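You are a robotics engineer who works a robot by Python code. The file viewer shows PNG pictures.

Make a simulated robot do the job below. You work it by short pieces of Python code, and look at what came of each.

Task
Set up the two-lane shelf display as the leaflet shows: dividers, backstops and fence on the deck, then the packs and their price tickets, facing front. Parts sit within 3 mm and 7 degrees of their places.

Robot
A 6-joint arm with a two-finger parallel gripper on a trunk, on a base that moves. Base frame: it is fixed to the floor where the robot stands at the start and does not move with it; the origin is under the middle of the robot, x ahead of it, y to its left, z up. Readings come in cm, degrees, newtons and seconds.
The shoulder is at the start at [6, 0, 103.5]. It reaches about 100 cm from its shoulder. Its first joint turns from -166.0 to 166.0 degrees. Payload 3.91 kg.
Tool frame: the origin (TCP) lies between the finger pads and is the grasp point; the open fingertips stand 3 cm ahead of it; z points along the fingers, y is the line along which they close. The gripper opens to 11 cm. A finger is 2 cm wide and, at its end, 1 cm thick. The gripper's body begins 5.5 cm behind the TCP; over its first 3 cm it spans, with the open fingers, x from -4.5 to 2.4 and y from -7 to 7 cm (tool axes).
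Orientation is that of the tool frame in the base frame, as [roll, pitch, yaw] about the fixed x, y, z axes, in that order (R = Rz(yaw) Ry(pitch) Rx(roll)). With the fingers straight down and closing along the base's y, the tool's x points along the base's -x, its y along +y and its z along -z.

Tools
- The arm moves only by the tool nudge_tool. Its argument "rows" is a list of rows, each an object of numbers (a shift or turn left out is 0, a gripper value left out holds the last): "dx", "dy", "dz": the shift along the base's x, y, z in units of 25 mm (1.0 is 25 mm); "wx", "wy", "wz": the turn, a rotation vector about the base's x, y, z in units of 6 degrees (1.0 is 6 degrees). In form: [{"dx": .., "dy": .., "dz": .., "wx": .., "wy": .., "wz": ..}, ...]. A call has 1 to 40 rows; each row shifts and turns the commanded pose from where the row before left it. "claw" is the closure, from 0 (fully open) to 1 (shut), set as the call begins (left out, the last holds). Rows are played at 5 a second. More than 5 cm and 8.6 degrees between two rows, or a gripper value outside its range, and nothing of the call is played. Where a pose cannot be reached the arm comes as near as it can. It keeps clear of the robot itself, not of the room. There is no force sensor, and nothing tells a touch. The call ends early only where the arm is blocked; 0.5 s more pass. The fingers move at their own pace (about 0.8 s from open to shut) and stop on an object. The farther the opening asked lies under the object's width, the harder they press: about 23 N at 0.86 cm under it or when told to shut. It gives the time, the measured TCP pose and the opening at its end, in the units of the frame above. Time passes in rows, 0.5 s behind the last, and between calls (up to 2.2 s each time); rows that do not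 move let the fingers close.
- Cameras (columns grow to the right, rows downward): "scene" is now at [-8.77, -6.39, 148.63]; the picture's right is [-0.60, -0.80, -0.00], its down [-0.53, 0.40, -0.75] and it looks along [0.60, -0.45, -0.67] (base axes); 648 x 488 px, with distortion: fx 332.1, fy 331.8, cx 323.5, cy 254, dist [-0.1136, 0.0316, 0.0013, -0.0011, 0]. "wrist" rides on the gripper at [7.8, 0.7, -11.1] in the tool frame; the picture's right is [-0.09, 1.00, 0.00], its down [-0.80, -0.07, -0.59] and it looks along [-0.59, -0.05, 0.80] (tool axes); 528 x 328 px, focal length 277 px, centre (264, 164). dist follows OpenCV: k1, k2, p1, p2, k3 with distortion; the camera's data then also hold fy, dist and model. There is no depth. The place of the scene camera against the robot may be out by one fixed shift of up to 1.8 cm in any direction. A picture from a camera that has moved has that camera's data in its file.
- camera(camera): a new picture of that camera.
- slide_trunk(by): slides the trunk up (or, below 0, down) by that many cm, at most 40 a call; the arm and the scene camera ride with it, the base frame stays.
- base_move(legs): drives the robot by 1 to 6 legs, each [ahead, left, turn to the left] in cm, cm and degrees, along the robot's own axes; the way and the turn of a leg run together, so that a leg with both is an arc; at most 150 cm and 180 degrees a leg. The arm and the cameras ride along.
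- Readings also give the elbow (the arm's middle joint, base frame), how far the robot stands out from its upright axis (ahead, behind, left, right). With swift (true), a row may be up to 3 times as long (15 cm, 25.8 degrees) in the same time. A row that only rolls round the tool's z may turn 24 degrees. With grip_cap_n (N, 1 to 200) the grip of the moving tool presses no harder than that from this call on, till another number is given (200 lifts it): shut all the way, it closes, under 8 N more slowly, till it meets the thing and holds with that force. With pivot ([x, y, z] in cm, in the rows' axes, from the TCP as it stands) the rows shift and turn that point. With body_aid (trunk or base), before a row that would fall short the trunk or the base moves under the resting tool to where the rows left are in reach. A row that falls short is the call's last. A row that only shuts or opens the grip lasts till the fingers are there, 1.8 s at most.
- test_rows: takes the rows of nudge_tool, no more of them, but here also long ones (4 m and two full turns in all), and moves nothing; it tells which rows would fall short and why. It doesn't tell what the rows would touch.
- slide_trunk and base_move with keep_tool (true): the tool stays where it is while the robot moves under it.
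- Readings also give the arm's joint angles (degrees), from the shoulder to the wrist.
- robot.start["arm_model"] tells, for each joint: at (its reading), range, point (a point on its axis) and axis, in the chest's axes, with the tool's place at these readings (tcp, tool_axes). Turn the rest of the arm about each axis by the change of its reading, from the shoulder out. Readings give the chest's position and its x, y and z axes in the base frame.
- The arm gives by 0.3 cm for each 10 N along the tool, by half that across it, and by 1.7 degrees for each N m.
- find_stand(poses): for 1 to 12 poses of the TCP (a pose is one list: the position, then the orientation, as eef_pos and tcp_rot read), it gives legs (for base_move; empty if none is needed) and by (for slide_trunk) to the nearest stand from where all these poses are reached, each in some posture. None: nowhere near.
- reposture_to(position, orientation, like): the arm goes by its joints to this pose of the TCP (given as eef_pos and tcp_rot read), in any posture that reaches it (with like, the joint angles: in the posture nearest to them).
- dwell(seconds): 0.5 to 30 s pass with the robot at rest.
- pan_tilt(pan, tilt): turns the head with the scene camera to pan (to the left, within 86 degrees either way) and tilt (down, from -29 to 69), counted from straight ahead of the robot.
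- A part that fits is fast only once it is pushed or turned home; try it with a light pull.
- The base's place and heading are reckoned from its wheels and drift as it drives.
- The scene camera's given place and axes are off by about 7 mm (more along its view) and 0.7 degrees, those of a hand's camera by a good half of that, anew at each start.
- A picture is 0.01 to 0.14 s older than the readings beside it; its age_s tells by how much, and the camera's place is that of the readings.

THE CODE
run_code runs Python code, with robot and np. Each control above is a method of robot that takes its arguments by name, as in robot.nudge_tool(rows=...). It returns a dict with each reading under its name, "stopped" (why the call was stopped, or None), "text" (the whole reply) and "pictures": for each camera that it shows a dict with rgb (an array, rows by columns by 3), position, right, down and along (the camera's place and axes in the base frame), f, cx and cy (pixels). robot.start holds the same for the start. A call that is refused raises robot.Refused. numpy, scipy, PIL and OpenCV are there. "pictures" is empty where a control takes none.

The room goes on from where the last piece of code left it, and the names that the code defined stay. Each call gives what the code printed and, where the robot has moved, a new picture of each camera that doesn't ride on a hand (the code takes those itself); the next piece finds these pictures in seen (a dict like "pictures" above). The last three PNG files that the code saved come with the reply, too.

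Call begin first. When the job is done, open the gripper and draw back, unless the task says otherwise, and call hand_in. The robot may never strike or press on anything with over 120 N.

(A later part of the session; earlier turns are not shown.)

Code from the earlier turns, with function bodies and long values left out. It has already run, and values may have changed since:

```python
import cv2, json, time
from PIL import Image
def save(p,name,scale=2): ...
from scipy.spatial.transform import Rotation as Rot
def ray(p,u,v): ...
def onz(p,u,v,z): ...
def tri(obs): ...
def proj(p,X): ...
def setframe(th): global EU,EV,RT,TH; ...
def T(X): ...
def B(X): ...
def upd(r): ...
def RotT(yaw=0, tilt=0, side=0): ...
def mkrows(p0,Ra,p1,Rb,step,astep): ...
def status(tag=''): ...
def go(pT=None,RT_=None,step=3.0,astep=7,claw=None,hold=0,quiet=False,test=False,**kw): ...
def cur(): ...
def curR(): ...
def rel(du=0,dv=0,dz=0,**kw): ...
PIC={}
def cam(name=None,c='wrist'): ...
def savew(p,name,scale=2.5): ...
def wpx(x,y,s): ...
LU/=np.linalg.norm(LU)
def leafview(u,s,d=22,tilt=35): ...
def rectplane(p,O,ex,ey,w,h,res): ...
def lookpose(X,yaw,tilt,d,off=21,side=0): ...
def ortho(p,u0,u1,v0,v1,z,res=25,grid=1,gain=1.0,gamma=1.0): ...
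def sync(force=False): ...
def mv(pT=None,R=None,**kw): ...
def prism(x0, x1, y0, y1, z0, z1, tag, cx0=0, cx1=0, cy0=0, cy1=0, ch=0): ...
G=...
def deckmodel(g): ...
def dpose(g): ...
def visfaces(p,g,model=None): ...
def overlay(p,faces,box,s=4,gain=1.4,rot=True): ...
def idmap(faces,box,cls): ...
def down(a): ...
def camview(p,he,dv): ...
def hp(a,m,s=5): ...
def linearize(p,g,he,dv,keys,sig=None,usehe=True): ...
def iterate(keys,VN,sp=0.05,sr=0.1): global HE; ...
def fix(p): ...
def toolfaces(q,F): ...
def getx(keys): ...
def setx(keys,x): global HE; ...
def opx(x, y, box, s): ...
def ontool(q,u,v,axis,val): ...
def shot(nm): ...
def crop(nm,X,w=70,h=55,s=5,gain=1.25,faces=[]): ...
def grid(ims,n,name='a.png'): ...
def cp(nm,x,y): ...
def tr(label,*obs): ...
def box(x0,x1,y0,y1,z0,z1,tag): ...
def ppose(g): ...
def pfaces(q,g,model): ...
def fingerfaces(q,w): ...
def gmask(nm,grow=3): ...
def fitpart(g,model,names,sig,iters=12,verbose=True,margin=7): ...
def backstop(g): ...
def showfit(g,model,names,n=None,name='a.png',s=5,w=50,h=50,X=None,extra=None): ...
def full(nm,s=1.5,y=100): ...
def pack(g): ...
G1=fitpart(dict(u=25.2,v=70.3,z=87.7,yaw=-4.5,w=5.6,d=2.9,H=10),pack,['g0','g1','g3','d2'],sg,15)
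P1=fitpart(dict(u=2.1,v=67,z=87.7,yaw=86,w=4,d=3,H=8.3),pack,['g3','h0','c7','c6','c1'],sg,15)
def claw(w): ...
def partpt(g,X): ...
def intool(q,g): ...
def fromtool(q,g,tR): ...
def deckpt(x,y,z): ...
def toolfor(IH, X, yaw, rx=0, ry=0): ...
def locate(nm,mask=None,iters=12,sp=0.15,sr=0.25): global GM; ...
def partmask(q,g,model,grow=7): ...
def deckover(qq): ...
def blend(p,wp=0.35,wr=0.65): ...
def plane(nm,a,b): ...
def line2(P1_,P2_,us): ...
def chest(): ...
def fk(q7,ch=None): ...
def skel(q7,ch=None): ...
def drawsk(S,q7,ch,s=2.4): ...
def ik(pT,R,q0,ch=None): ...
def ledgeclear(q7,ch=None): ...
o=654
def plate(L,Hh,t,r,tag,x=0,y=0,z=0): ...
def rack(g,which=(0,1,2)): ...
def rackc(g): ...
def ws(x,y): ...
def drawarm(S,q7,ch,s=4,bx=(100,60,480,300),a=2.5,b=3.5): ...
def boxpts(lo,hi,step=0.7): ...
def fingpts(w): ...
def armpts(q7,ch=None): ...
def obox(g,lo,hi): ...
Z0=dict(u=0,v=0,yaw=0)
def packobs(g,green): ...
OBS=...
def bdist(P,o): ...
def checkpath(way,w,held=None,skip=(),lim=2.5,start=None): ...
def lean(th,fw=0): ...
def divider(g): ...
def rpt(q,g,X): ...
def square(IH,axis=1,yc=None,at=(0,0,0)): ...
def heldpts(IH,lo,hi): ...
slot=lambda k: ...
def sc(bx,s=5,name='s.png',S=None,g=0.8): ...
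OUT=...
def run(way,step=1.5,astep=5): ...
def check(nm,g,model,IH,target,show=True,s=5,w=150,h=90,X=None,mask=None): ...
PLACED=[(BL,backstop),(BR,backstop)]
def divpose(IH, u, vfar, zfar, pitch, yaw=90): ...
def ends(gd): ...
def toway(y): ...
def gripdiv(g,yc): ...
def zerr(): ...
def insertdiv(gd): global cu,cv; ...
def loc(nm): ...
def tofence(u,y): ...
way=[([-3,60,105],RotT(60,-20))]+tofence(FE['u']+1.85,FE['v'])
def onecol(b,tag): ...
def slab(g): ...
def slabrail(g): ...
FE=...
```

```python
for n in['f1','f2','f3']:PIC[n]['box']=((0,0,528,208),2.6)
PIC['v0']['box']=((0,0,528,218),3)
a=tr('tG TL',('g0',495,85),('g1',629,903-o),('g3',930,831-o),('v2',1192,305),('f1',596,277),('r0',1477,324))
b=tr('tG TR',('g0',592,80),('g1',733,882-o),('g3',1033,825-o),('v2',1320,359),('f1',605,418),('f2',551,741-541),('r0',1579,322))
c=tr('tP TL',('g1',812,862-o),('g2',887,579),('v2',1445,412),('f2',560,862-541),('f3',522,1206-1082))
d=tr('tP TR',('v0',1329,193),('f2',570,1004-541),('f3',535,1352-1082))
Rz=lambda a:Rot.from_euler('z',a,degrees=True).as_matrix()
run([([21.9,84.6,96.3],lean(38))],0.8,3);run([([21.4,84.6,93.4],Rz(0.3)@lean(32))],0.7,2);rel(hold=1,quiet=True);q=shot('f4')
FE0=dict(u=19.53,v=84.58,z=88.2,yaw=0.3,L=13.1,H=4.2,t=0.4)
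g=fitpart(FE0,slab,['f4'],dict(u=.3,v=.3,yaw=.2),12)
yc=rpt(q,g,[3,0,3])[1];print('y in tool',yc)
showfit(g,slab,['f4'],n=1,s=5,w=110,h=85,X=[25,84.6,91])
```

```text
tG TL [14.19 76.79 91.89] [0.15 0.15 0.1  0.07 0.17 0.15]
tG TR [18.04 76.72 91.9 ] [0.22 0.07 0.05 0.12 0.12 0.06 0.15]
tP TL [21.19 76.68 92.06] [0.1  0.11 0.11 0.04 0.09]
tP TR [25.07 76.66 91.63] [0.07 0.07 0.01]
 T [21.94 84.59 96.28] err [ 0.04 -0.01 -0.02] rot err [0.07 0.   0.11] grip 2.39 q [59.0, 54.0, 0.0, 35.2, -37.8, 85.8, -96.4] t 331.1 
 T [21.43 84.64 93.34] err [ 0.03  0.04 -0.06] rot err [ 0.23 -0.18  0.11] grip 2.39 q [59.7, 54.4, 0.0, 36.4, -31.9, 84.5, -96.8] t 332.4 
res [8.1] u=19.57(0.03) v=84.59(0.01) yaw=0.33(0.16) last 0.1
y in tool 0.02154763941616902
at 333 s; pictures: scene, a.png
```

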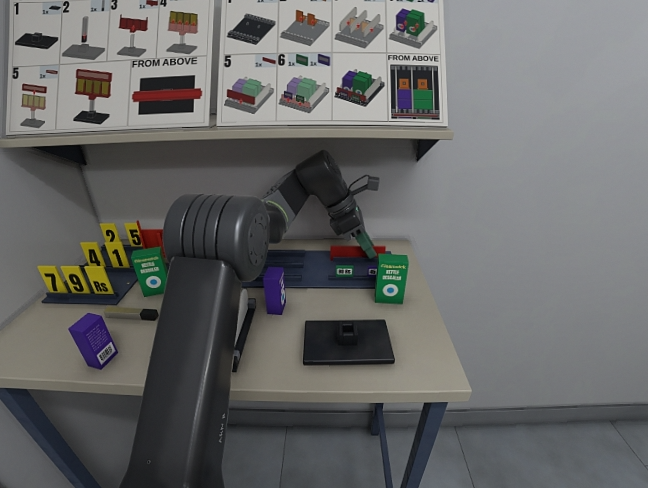

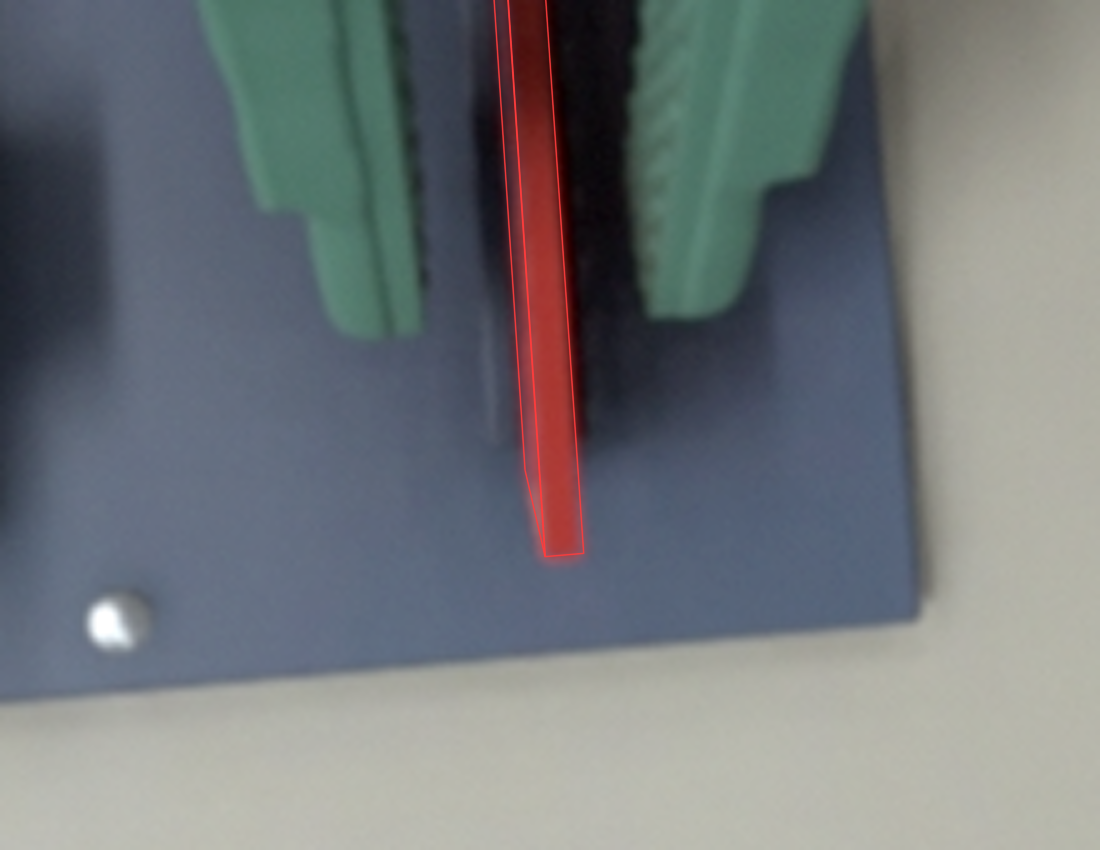

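```python
go(claw=1,hold=5);q=shot('f5')
g=fitpart(dict(g,L=13.2),slab,['f5'],dict(u=.3,v=.3,yaw=.2),10);IH=intool(q,g);print(IH[0],rpt(q,g,[3,0,3]))
rel(0,0,0.9,step=0.3,quiet=True);rel(0,0,0.95,step=0.3,hold=1);q=shot('f6')
g=fitpart(fromtool(q,g,IH),slab,['f6'],dict(u=.3,v=.3,yaw=.2),10);IH=intool(q,g);print(IH[0])
IH=square(IH,1,0.085,(4,0,3));FE0['L']=13.2
HP=heldpts(IH,[-6.6,-.2,0],[6.6,.2,4.2]);OBS.pop('fence');OBS['railF']=obox(Z0,[13.4,83.9,80],[25.7,85.3,89.6]);OBS['railT']=obox(Z0,[11.9,76.1,80],[26.2,77.4,89.3])
tg=np.array([G['u'],51.33,0])
pos,R=toolfor(IH,[tg[0],tg[1],96.5],0)
way=[([20,81.5,95.4],lean(32)),([6.5,80,95.4],lean(32))]+OUT[:4]+[([3,62,105],lean(32)),(pos+[0,0,2],R),toolfor(IH,[tg[0],tg[1],91],0),toolfor(IH,[tg[0],tg[1],88.5],0)]
checkpath(way,0.35,HP);sc((250,130,450,310),5);
```

```text
T [21.44 84.65 93.38] err [ 0.04  0.05 -0.02] rot err [ 0.06 -0.08  0.11] grip 0.31 q [59.7, 54.4, 0.0, 36.2, -31.9, 84.6, -96.9] t 334.7 
res [5.9] u=19.53(0.03) v=84.55(0.02) yaw=0.37(0.18) last 0.0
[-4.36  0.06  3.39] [-0.22  0.06  2.45]
 T [21.39 84.61 95.13] err [-0.01  0.01 -0.12] rot err [-0.02 -0.08  0.05] grip 0.31 q [59.6, 54.3, 0.0, 33.6, -31.8, 87.0, -98.3] t 337.0 
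res [6.5] u=19.51(0.03) v=84.53(0.02) yaw=0.38(0.18) last 0.0
[-4.36  0.07  3.39]
 squared by [0.04 0.   0.06]
[20.  81.5 95.4] q [ 59.  49.   0.  44. -32.  84. -95.] min|q5| 84 max|q6| 97 {'arm-ledge': 1.4, 'part-table': 1.8, 'part-railF': 0.9}
[ 6.5 80.  95.4] q [ 47.  44.   0.  52. -32.  87. -83.] min|q5| 84 max|q6| 94 {'arm-ledge': 1.4, 'part-table': 1.9, 'part-railF': 2.5, 'part-rail1': 0.6, 'fing-tickG': 2.4}
[ 6.5 73.  95.4] q [ 46.  34.   0.  68. -32.  82. -79.] min|q5| 82 max|q6| 82 {'arm-ledge': 1.4, 'part-table': 1.9, 'part-rail0': 0.6, 'part-rail1': 2.2, 'part-railT': 1.1, 'arm-P1': 1.7}
[ 7.  72.  96.9] q [ 46.  30.   0.  73. -33.  77. -76.] min|q5| 77 max|q6| 76 {'arm-ledge': 2.3, 'arm-P1': 2.2, 'fing-P1': 2.4}
[ 7.  71.5 99.5] q [ 46.  26.   0.  76. -35.  71. -71.] min|q5| 71 max|q6| 74 {}
[  7.   71.  103.5] q [ 46.  23.   0.  73. -35.  74. -73.] min|q5| 72 max|q6| 73 {}
[  3.  62. 105.] q [ 40.  17.   0.  76. -31.  93. -79.] min|q5| 77 max|q6| 79 {}
[ -7.15  51.41 103.69] q [ 21.   7.   0.  90. -28. 100. -60.] min|q5| 93 max|q6| 77 {}
[-7.15 51.41 96.19] q [ 21.   9.   0.  99. -27.  89. -54.] min|q5| 89 max|q6| 59 {'part-DL': 0.4, 'part-DM': 0.4, 'part-DR': 0.4, 'part-combF': 1.0, 'fing-DR': 1.1, 'fing-DM': 2.4}
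[-7.15 51.41 93.69] q [ 21.  11.   0. 102. -27.  85. -53.] min|q5| 85 max|q6| 53 {'part-table': 0.2, 'arm-BL': 1.4, 'fing-combF': 0.6, 'part-combF': -0.7, 'part-DL': 0.4, 'fing-DM': 1.1, 'part-DM': 0.4, 'fing-DR': 1.1, 'part-DR': 0.4, 'fing-table': 2.3, 'arm-DL': 2.2}
at 337 s; pictures: scene, s.png
```

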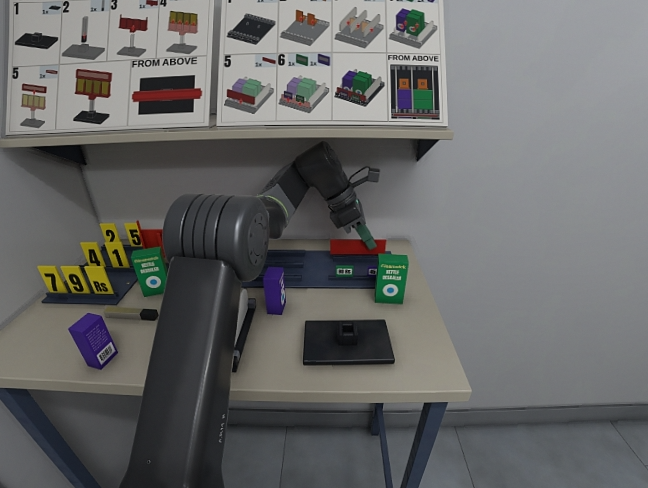

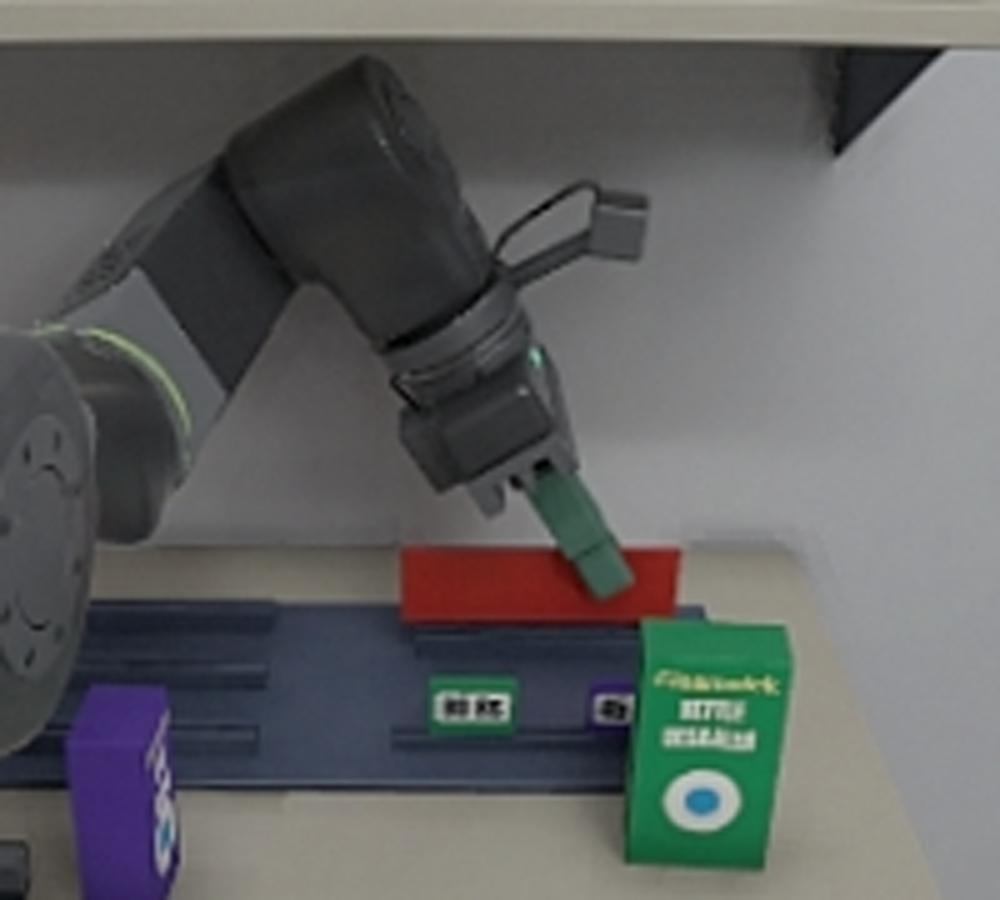

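```python
run(way[:6],1.1,4);run(way[6:8],2.5,7)
mv(*toolfor(IH,[tg[0],tg[1]-0.3,94.2],0),step=1.5,hold=2)
e,gd=check('f7',FE0,slab,IH,tg,X=[-4,52,90],s=4,w=140,h=100);Image.open('a.png').save('b.png')
mv(*toolfor(IH,[tg[0],tg[1],90.7],0),step=0.8,hold=2)
e,gd=check('f8',FE0,slab,IH,tg,X=[-4,52,90],s=5,w=140,h=95)
```

```text
T [  6.97  70.99 103.51] err [-0.03 -0.01  0.01] rot err [ 0.05 -0.27  0.18] grip 0.31 q [46.1, 23.2, 0.0, 72.9, -35.0, 74.3, -73.5] t 346.2 
 T [ -7.09  51.37 103.72] err [ 0.05 -0.04  0.03] rot err [-0.    0.16  0.06] grip 0.31 q [20.9, 6.7, 0.0, 89.7, -27.6, 99.8, -60.4] t 349.7 
 T [-7.23 50.95 99.34] err [-0.08 -0.16 -0.05] rot err [0.08 0.17 0.12] grip 0.31 q [20.5, 7.5, 0.0, 95.8, -27.1, 93.8, -56.9] t 351.0 
 locate f7 res 0.40 [ 0.05  0.08 -0.03] [-0.12 -0.11  0.09] sd [0.04 0.03 0.03 0.13 0.16 0.07]
 part-target [ 0.01 -0.3 ] z 94.15 rx,ry,yaw [-0.06  0.01  0.17]
 T [-7.   51.59 95.95] err [0.14 0.17 0.06] rot err [0.08 0.17 0.12] grip 0.31 q [20.9, 9.6, 0.0, 99.4, -27.2, 88.5, -54.6] t 352.5 
 locate f8 res 0.41 [-0.05  0.12 -0.14] [-0.17 -0.08  0.09] sd [0.03 0.02 0.03 0.14 0.15 0.06]
 part-target [0.03 0.2 ] z 90.58 rx,ry,yaw [-0.12  0.03  0.17]
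at 353 s; pictures: scene, b.png, a.png
```

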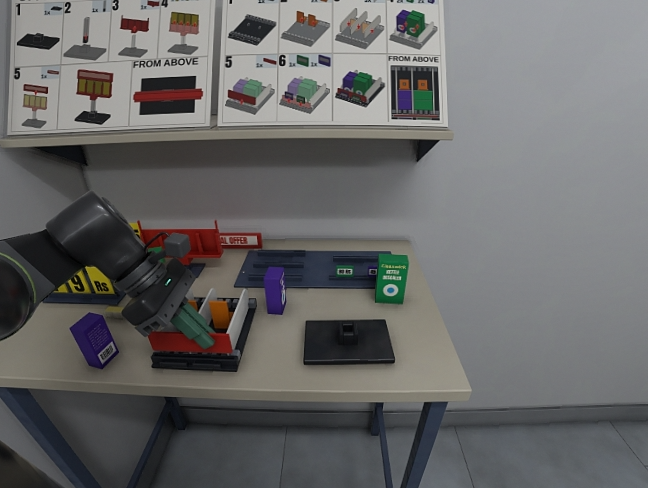

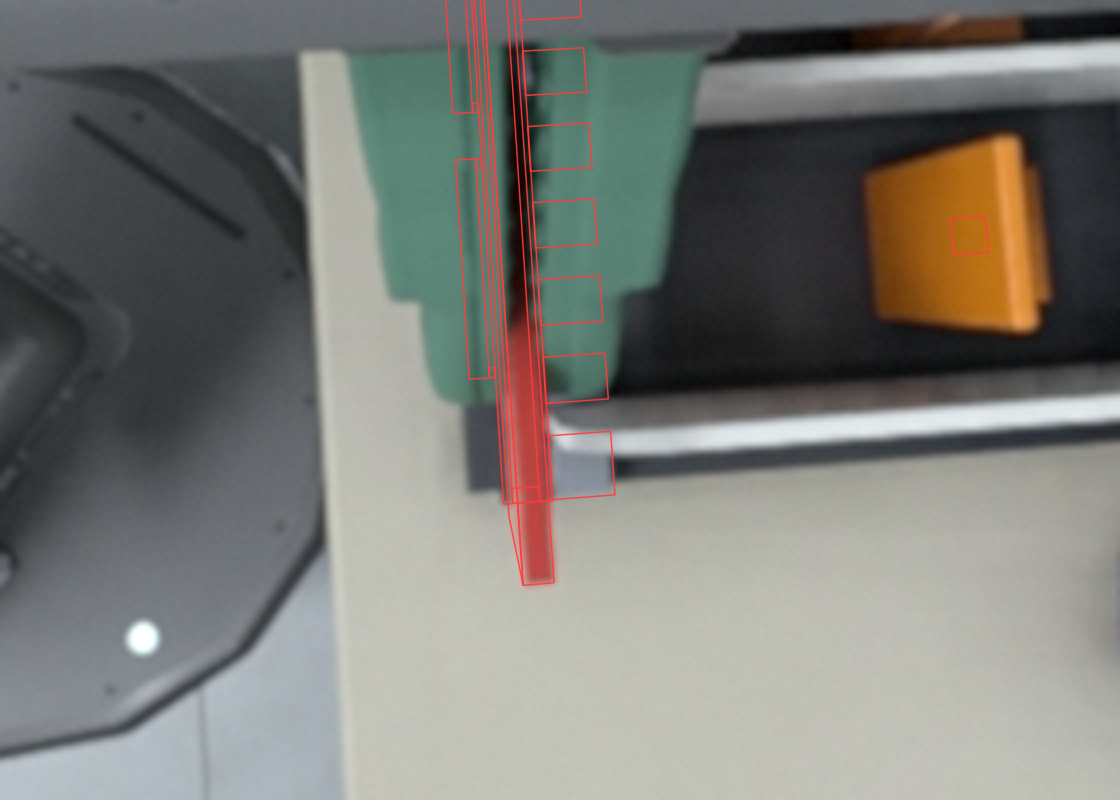

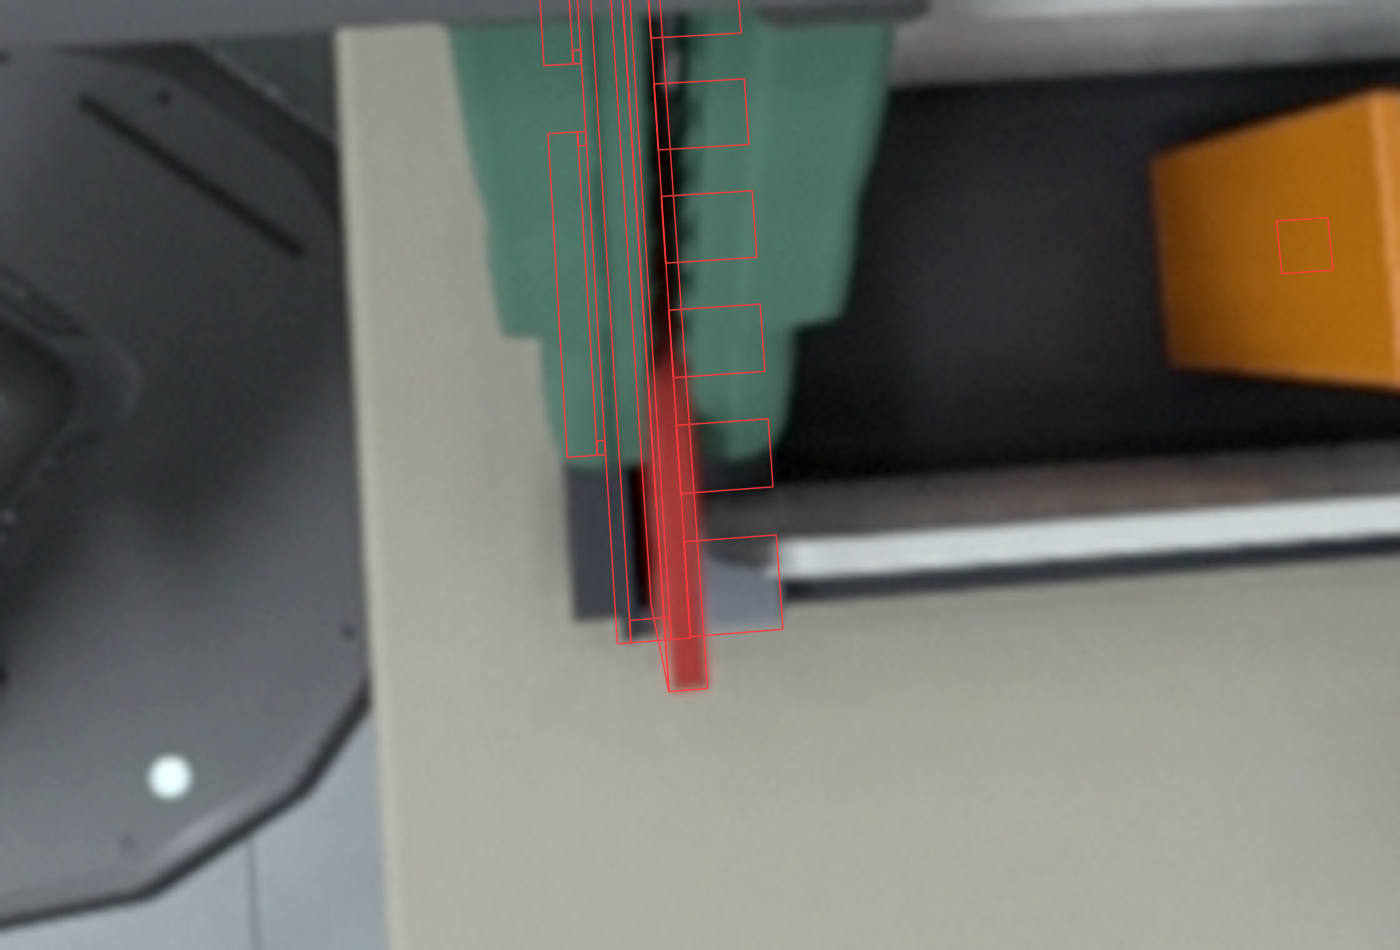

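```python
def servo(nm,g,model,tg,tol=0.05,n=4,gain=0.55,dz=0,X=None,**kw):
    e,gd=LAST['e'],LAST['gd']
    for i in range(n):
        if np.abs(e).max()<tol and (i>0 or dz==0):break
        rel(-gain*e[0],-gain*e[1],dz if i==0 else 0,step=0.3,hold=2)
        e,gd=check(nm,g,model,IH,tg,X=X,**kw);LAST.update(e=e,gd=gd)
    return e,gd
LAST=dict(e=e,gd=gd)
e,gd=servo('f9',FE0,slab,tg,dz=-0.35,X=[-4,52,90],s=7,w=70,h=60)
sc((135,300,265,390),9);
```

```text
T [-7.25 51.43 95.46] err [-0.1   0.11 -0.08] rot err [0.08 0.16 0.11] grip 0.31 q [20.6, 9.7, 0.0, 100.1, -27.1, 88.0, -54.1] t 353.4 
 locate f9 res 0.42 [-0.02  0.08 -0.04] [-0.25 -0.18  0.01] sd [0.03 0.02 0.03 0.14 0.14 0.06]
 part-target [-0.05  0.  ] z 90.28 rx,ry,yaw [-0.19 -0.07  0.09]
 T [-7.26 51.43 95.48] err [-0.13  0.12 -0.06] rot err [0.08 0.16 0.11] grip 0.31 q [20.7, 9.7, 0.0, 100.0, -27.1, 88.0, -54.1] t 354.1 
 locate f9 res 0.42 [-0.01  0.07 -0.06] [-0.21 -0.16  0.04] sd [0.03 0.02 0.03 0.13 0.14 0.06]
 part-target [-0.04  0.01] z 90.28 rx,ry,yaw [-0.16 -0.04  0.12]
at 354 s; pictures: scene, a.png, s.png
```

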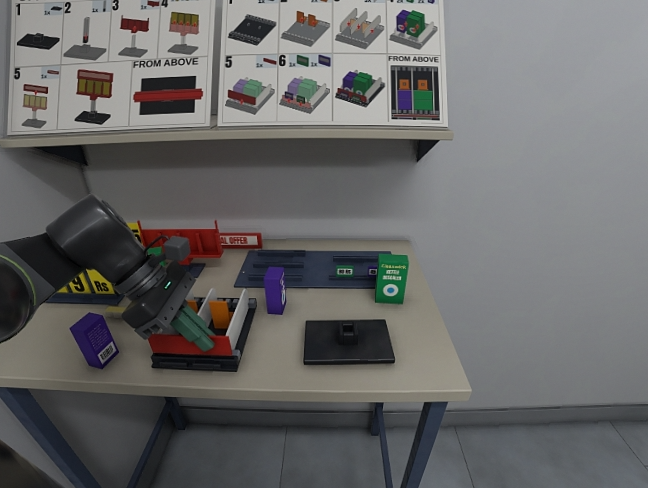

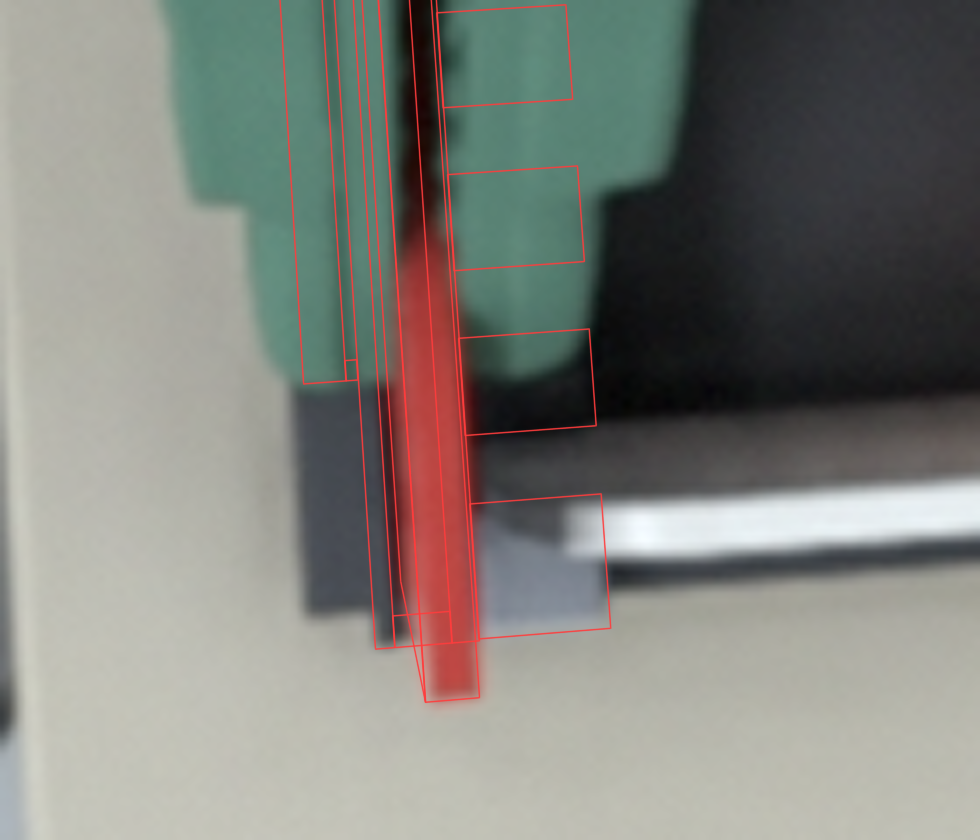

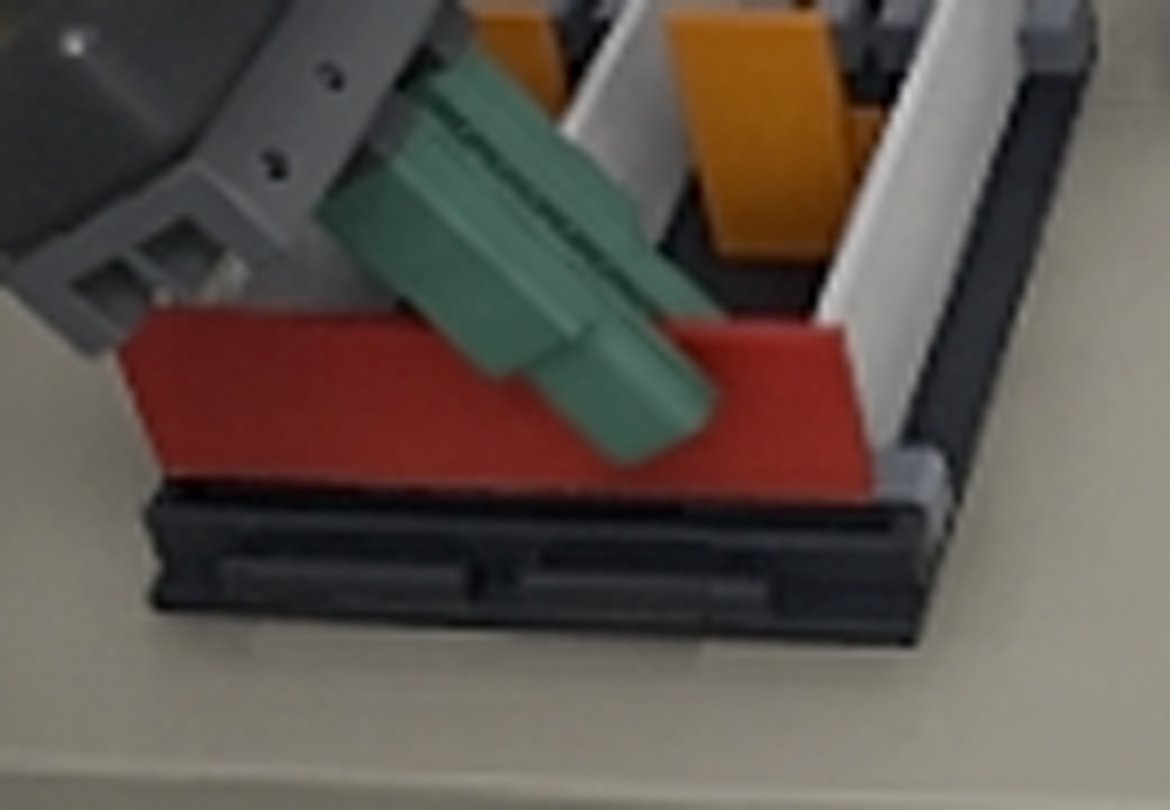

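```python
for i,dz in enumerate([-0.4,-0.4,-0.4,-0.35,-0.25,-0.2]):
    rel(0.03 if i==0 else 0,0,dz,step=0.2,hold=1);e,gd=check('f10',FE0,slab,IH,tg,X=[-4,52,90],s=7,w=70,h=60)
    if zerr()>0.28:break
sc((135,300,265,390),9);
```

```text
T [-7.08 51.42 95.15] err [0.01 0.11 0.01] rot err [0.08 0.16 0.11] grip 0.31 q [20.9, 9.9, 0.0, 100.4, -27.2, 87.4, -54.0] t 355.2 
 locate f10 res 0.42 [-0.02  0.11  0.  ] [-0.2  -0.08  0.04] sd [0.03 0.02 0.03 0.13 0.14 0.06]
 part-target [0.03 0.03] z 89.96 rx,ry,yaw [-0.14  0.04  0.12]
 T [-7.01 51.4  94.7 ] err [ 0.08  0.09 -0.04] rot err [0.08 0.16 0.11] grip 0.31 q [20.9, 10.1, 0.0, 100.9, -27.2, 86.8, -53.7] t 356.1 
 locate f10 res 0.43 [-0.01  0.11  0.05] [-0.23 -0.11  0.01] sd [0.03 0.02 0.03 0.13 0.14 0.06]
 part-target [0.07 0.02] z 89.59 rx,ry,yaw [-0.17  0.01  0.09]
 T [-7.1  51.49 94.39] err [-0.    0.17  0.05] rot err [-0.01  0.06  0.05] grip 0.31 q [20.8, 10.5, 0.0, 101.3, -27.2, 86.3, -53.3] t 357.0 
 locate f10 res 0.43 [-0.04  0.12 -0.09] [-0.24 -0.11 -0.02] sd [0.02 0.02 0.03 0.13 0.13 0.06]
 part-target [0.02 0.06] z 89.08 rx,ry,yaw [-0.24 -0.06  0.03]
 T [-7.18 51.33 94.12] err [-0.09  0.02  0.13] rot err [-0.01  0.06  0.05] grip 0.31 q [20.8, 10.6, 0.0, 101.7, -27.2, 85.8, -53.1] t 357.8 
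 locate f10 res 0.43 [ 0.    0.12 -0.03] [-0.18 -0.05  0.04] sd [0.02 0.02 0.03 0.13 0.14 0.06]
 part-target [0.03 0.01] z 88.82 rx,ry,yaw [-0.17  0.    0.09]
 T [-7.13 51.27 93.81] err [-0.04 -0.05  0.07] rot err [-0.01  0.16  0.15] grip 0.31 q [20.8, 10.7, 0.0, 102.0, -27.3, 85.4, -52.9] t 358.4 
 locate f10 res 0.44 [0.02 0.15 0.01] [-0.22 -0.08 -0.04] sd [0.02 0.02 0.03 0.13 0.14 0.06]
 part-target [0.06 0.01] z 88.59 rx,ry,yaw [-0.22  0.04  0.07]
 T [-7.06 51.31 93.55] err [ 0.03 -0.01  0.01] rot err [-0.09 -0.04 -0.  ] grip 0.31 q [20.7, 10.9, 0.0, 102.2, -27.3, 85.1, -52.5] t 359.1 
 locate f10 res 0.44 [-0.07  0.15 -0.02] [-0.22 -0.13 -0.01] sd [0.02 0.01 0.03 0.12 0.13 0.05]
 part-target [0.01 0.03] z 88.33 rx,ry,yaw [-0.27 -0.14 -0.  ]
at 359 s; pictures: scene, a.png, s.png
```

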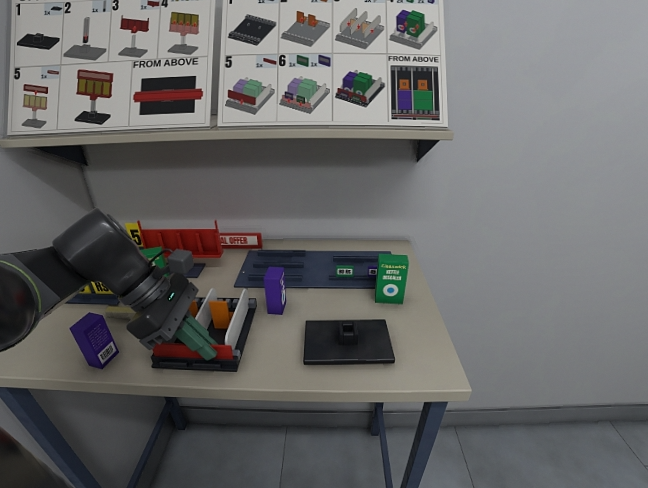

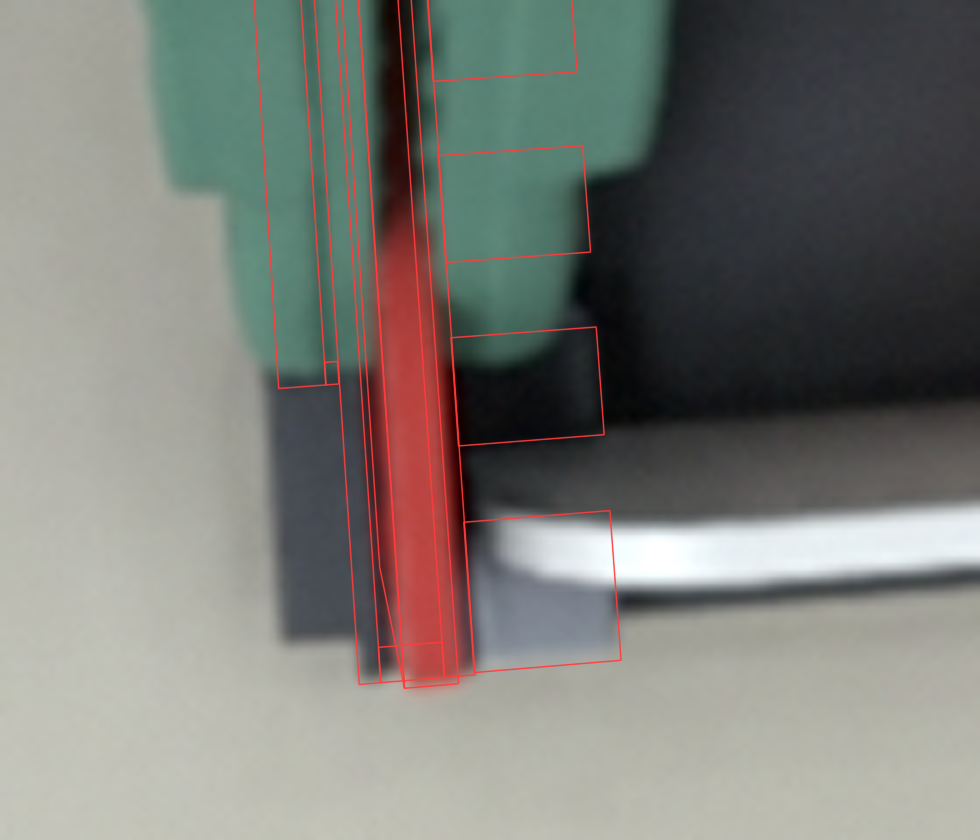

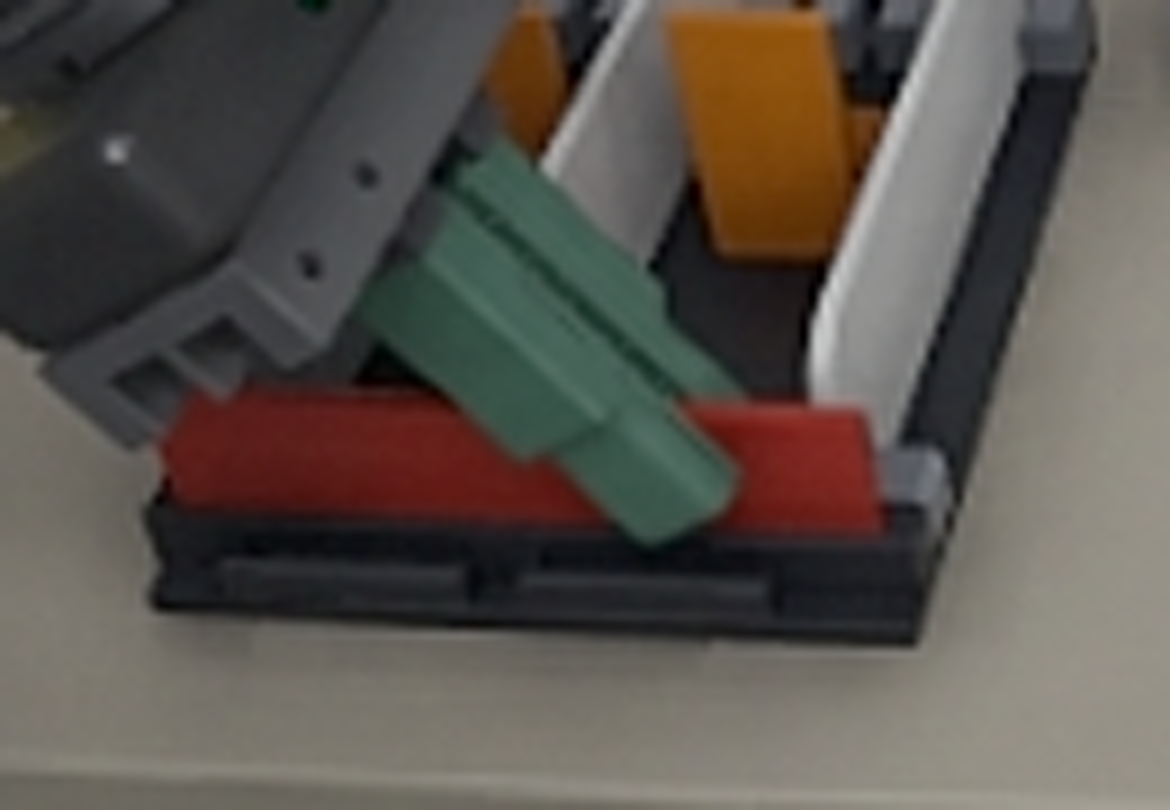

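```python
for i in range(3):
    rel(0,0,-0.15,step=0.2,hold=1)
    if zerr()>0.25:break
e,gd=check('f10',FE0,slab,IH,tg,show=False)
rel(dz=max(0,zerr()-0.05));go(claw=claw(1.1),hold=4);mv(cur()+[0,-0.1,3.5],step=0.8,quiet=True);mv(cur()+[0,0,5],step=1.5)
FN=dict(FE0,u=tg[0],v=tg[1],z=88.45,yaw=0);PLACED.append((FN,slab));OBS['FN']=obox(Z0,[tg[0]-6.6,51.13,80],[tg[0]+6.6,51.53,92.7])
sc((135,280,275,390),8);
```

```text
T [-7.06 51.31 93.55] err [ 0.03 -0.01  0.16] rot err [-0.09 -0.04 -0.  ] grip 0.31 q [20.7, 11.0, 0.0, 102.2, -27.3, 85.1, -52.6] t 359.6 
 T [-7.07 51.31 93.54] err [ 0.02 -0.01  0.3 ] rot err [-0.01 -0.04  0.05] grip 0.31 q [20.7, 11.0, 0.0, 102.2, -27.4, 85.1, -52.6] t 360.1 
 locate f10 res 0.53 [-0.06  0.15 -0.1 ] [-0.23 -0.33  0.02] sd [0.02 0.01 0.04 0.16 0.14 0.06]
 part-target [0.03 0.02] z 88.14 rx,ry,yaw [-0.22 -0.34  0.06]
 T [-7.05 51.28 93.59] err [ 0.05 -0.04  0.1 ] rot err [-0.01  0.06  0.05] grip 0.31 q [20.8, 10.8, 0.0, 102.3, -27.3, 85.0, -52.6] t 360.6 
 T [-7.02 51.27 93.54] err [ 0.07 -0.04  0.05] rot err [0.08 0.06 0.11] grip 1.09 q [20.8, 10.8, 0.0, 102.4, -27.3, 84.9, -52.6] t 362.2 
 T [ -7.01  51.2  102.08] err [ 0.09 -0.02  0.09] rot err [0.07 0.14 0.01] grip 1.09 q [20.7, 6.8, 0.0, 92.1, -27.4, 97.6, -59.0] t 364.8
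at 365 s; pictures: scene, s.png
```

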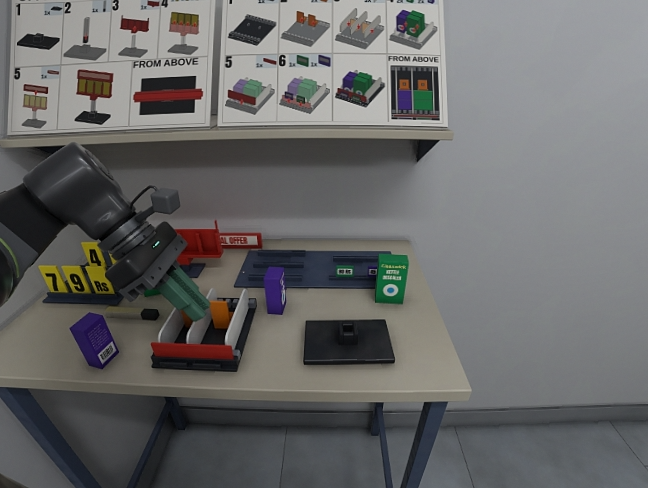

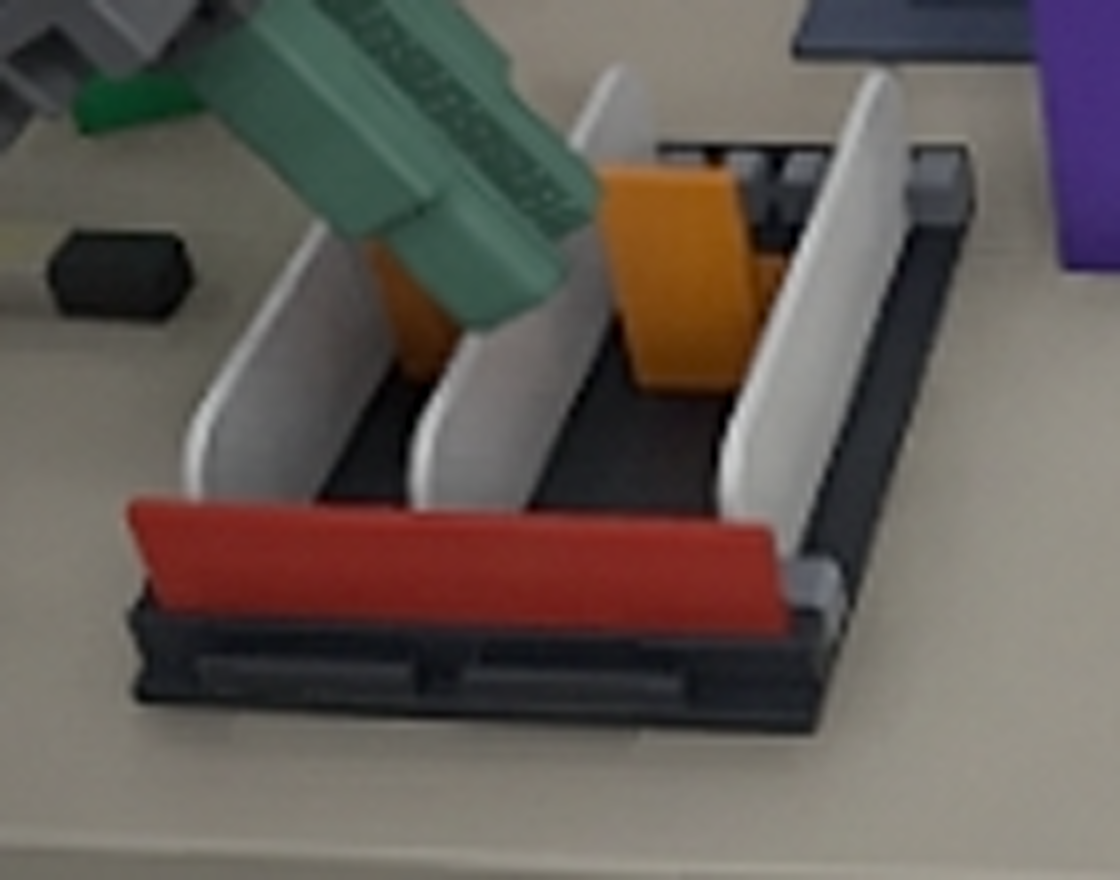

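```python
p=PIC['p8'];im=p['rgb'][::-1,::-1]
a=rectplane(fix(p),[23.5,77.7,121.3],[1,0,0],LU,12,12,80)
Image.fromarray(a).save('a.png')
```

```text
at 365 s; pictures: a.png
```

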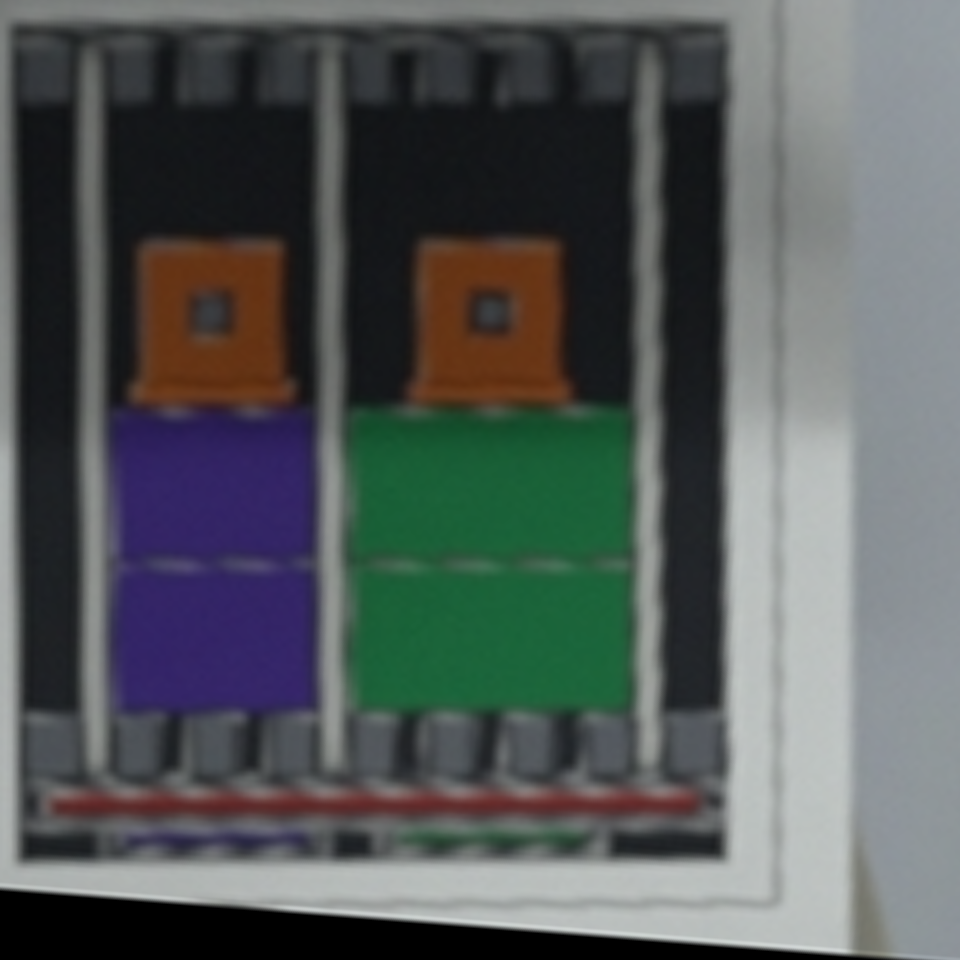

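```python
import inspect
def fitpart(g,model,names,sig,iters=12,verbose=True,margin=9):
    g=dict(g);g0=dict(g);keys=list(sig);xp=np.array([g[k] for k in keys],float)
    MS={n:gmask(n) for n in names}
    for it in range(iters):
        x=np.array([g[k] for k in keys],float);xn=x+(0.4 if it<iters-3 else 0)*(x-xp);xp=x
        for k,e in zip(keys,xn):g[k]=e
        H=np.zeros((len(keys),)*2);b=np.zeros(len(keys));tot=[]
        for n in names:
            q=fix(PIC[n]);F=pfaces(q,g,model);a=np.vstack([f[1] for f in F])
            bx=(int(max(0,a[:,0].min()-9)),int(max(0,a[:,1].min()-9)),int(min(528,a[:,0].max()+9)),int(min(215,a[:,1].max()+9)));x0,y0,x1,y1=bx
            cls={};I=idmap(F,bx,cls);obs=q['rgb'][y0:y1,x0:x1].astype(np.float32);ms=MS[n][y0:y1,x0:x1]
            W=[down((I==k).astype(np.float32)) for k in range(len(cls)+1)]
            edge=cv2.dilate((np.max(W,0)<0.9).astype(np.uint8),np.ones((5,5)))>0
            m=ms&edge;mf=m.astype(np.float32)
            # each face's colour is spread outward from its clean interior
            cols=[]
            for k,w in enumerate(W):
                ob=(cv2.erode((w>.97).astype(np.uint8),np.ones((3,3)))>0)&ms
                if ob.sum()<6:ob=(w>0.8*w[ms].max())&ms if ms.any() and w[ms].max()>0.3 else (W[0]<.1)&ms
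                mean=np.median(obs[ob],0) if ob.any() else obs.mean((0,1));ob=ob.astype(np.float32)
                cols.append((cv2.GaussianBlur(obs*ob[...,None],(0,0),1.5)+1e-4*mean)/(cv2.GaussianBlur(ob,(0,0),1.5)[...,None]+1e-4))
            def ren(F):
                J_=idmap(F,bx,dict(cls));J_[J_>len(cls)]=1
                return sum(down((J_==k).astype(np.float32))[...,None]*cols[k] for k in range(len(cols)))[m].ravel()
            res=obs[m].ravel()-ren(F);J=[]
            for k in keys:
                h=1.0 if k in('yaw','rx','ry') else 0.05;g1=dict(g);g1[k]+=h;g2=dict(g);g2[k]-=h
                J.append((ren(pfaces(q,g1,model))-ren(pfaces(q,g2,model)))/(2*h))
            J=np.array(J).T;w=1/(1+(res/15)**2)/8**2/30;H+=J.T@(J*w[:,None]);b+=J.T@(w*res);tot.append(res.std())
        s=np.array([sig[k] for k in keys]);H+=np.diag(1/s**2);b-=np.array([g[k]-g0[k] for k in keys])/s**2
        d=np.linalg.solve(H,b)
        for k,e in zip(keys,d):g[k]=float(g[k]+e)
    sd=np.sqrt(np.diag(np.linalg.inv(H)))
    if verbose:print('res',np.round(tot,1),' '.join('%s=%.2f(%.2f)'%(k,g[k],e) for k,e in zip(keys,sd)),'last',np.abs(d/sd).max().round(1))
    return g
for n in PIC:PIC[n].pop('mask',None)
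way=[([-3,58,107],RotT(86,0)),([2.26,66.77,102],RotT(85.8,0)),([2.26,66.77,97.2],RotT(85.8,0))]
checkpath(way,6.5)
run(way[:1],2.5,7);go(claw=claw(6.5),quiet=True);run(way[1:2],2,7);rel(hold=1,quiet=True);shot('q0')
P1=fitpart(dict(P1,z=87.75,H=8.5,w=4.05,d=3),pack,['q0','v0','v1','v2','r0','g3'],dict(u=.3,v=.3,z=.3,yaw=3,w=.2,d=.2,H=.3),12)
g=fitpart(P1,pack,['q0'],dict(u=.3,v=.3,yaw=2),8)
showfit(g,pack,['q0','v2'],s=4,w=95,h=80)
```

```text
[ -3.  58. 107.] q [ 45.  11.   0.  70.   0.  99. -80.] min|q5| 96 max|q6| 80 {}
[  2.26  66.77 102.  ] q [ 52.  24.   0.  62.   0.  94. -87.] min|q5| 94 max|q6| 87 {}
[ 2.26 66.77 97.2 ] q [ 52.  25.   0.  68.   0.  87. -87.] min|q5| 87 max|q6| 87 {'fing-P1': 1.2}
 T [ -2.89  58.08 107.03] err [0.11 0.07 0.03] rot err [ 0.35 -0.21  0.24] grip 1.09 q [44.6, 10.9, 0.0, 70.3, -0.2, 98.4, -79.6] t 366.3 
 T [  2.24  66.76 101.87] err [-0.01 -0.01 -0.12] rot err [ 0.09 -0.01 -0.03] grip 6.5 q [52.1, 23.7, 0.0, 62.6, -0.1, 93.6, -86.4] t 369.0 
res [13.2  5.9  8.  10.6 13.2 14.3] u=2.22(0.00) v=66.83(0.01) z=87.83(0.02) yaw=85.61(0.14) w=3.88(0.01) d=2.94(0.01) H=8.43(0.02) last 0.5
res [11.1] u=2.23(0.01) v=66.69(0.01) yaw=84.69(0.38) last 0.1
at 370 s; pictures: scene, a.png
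```

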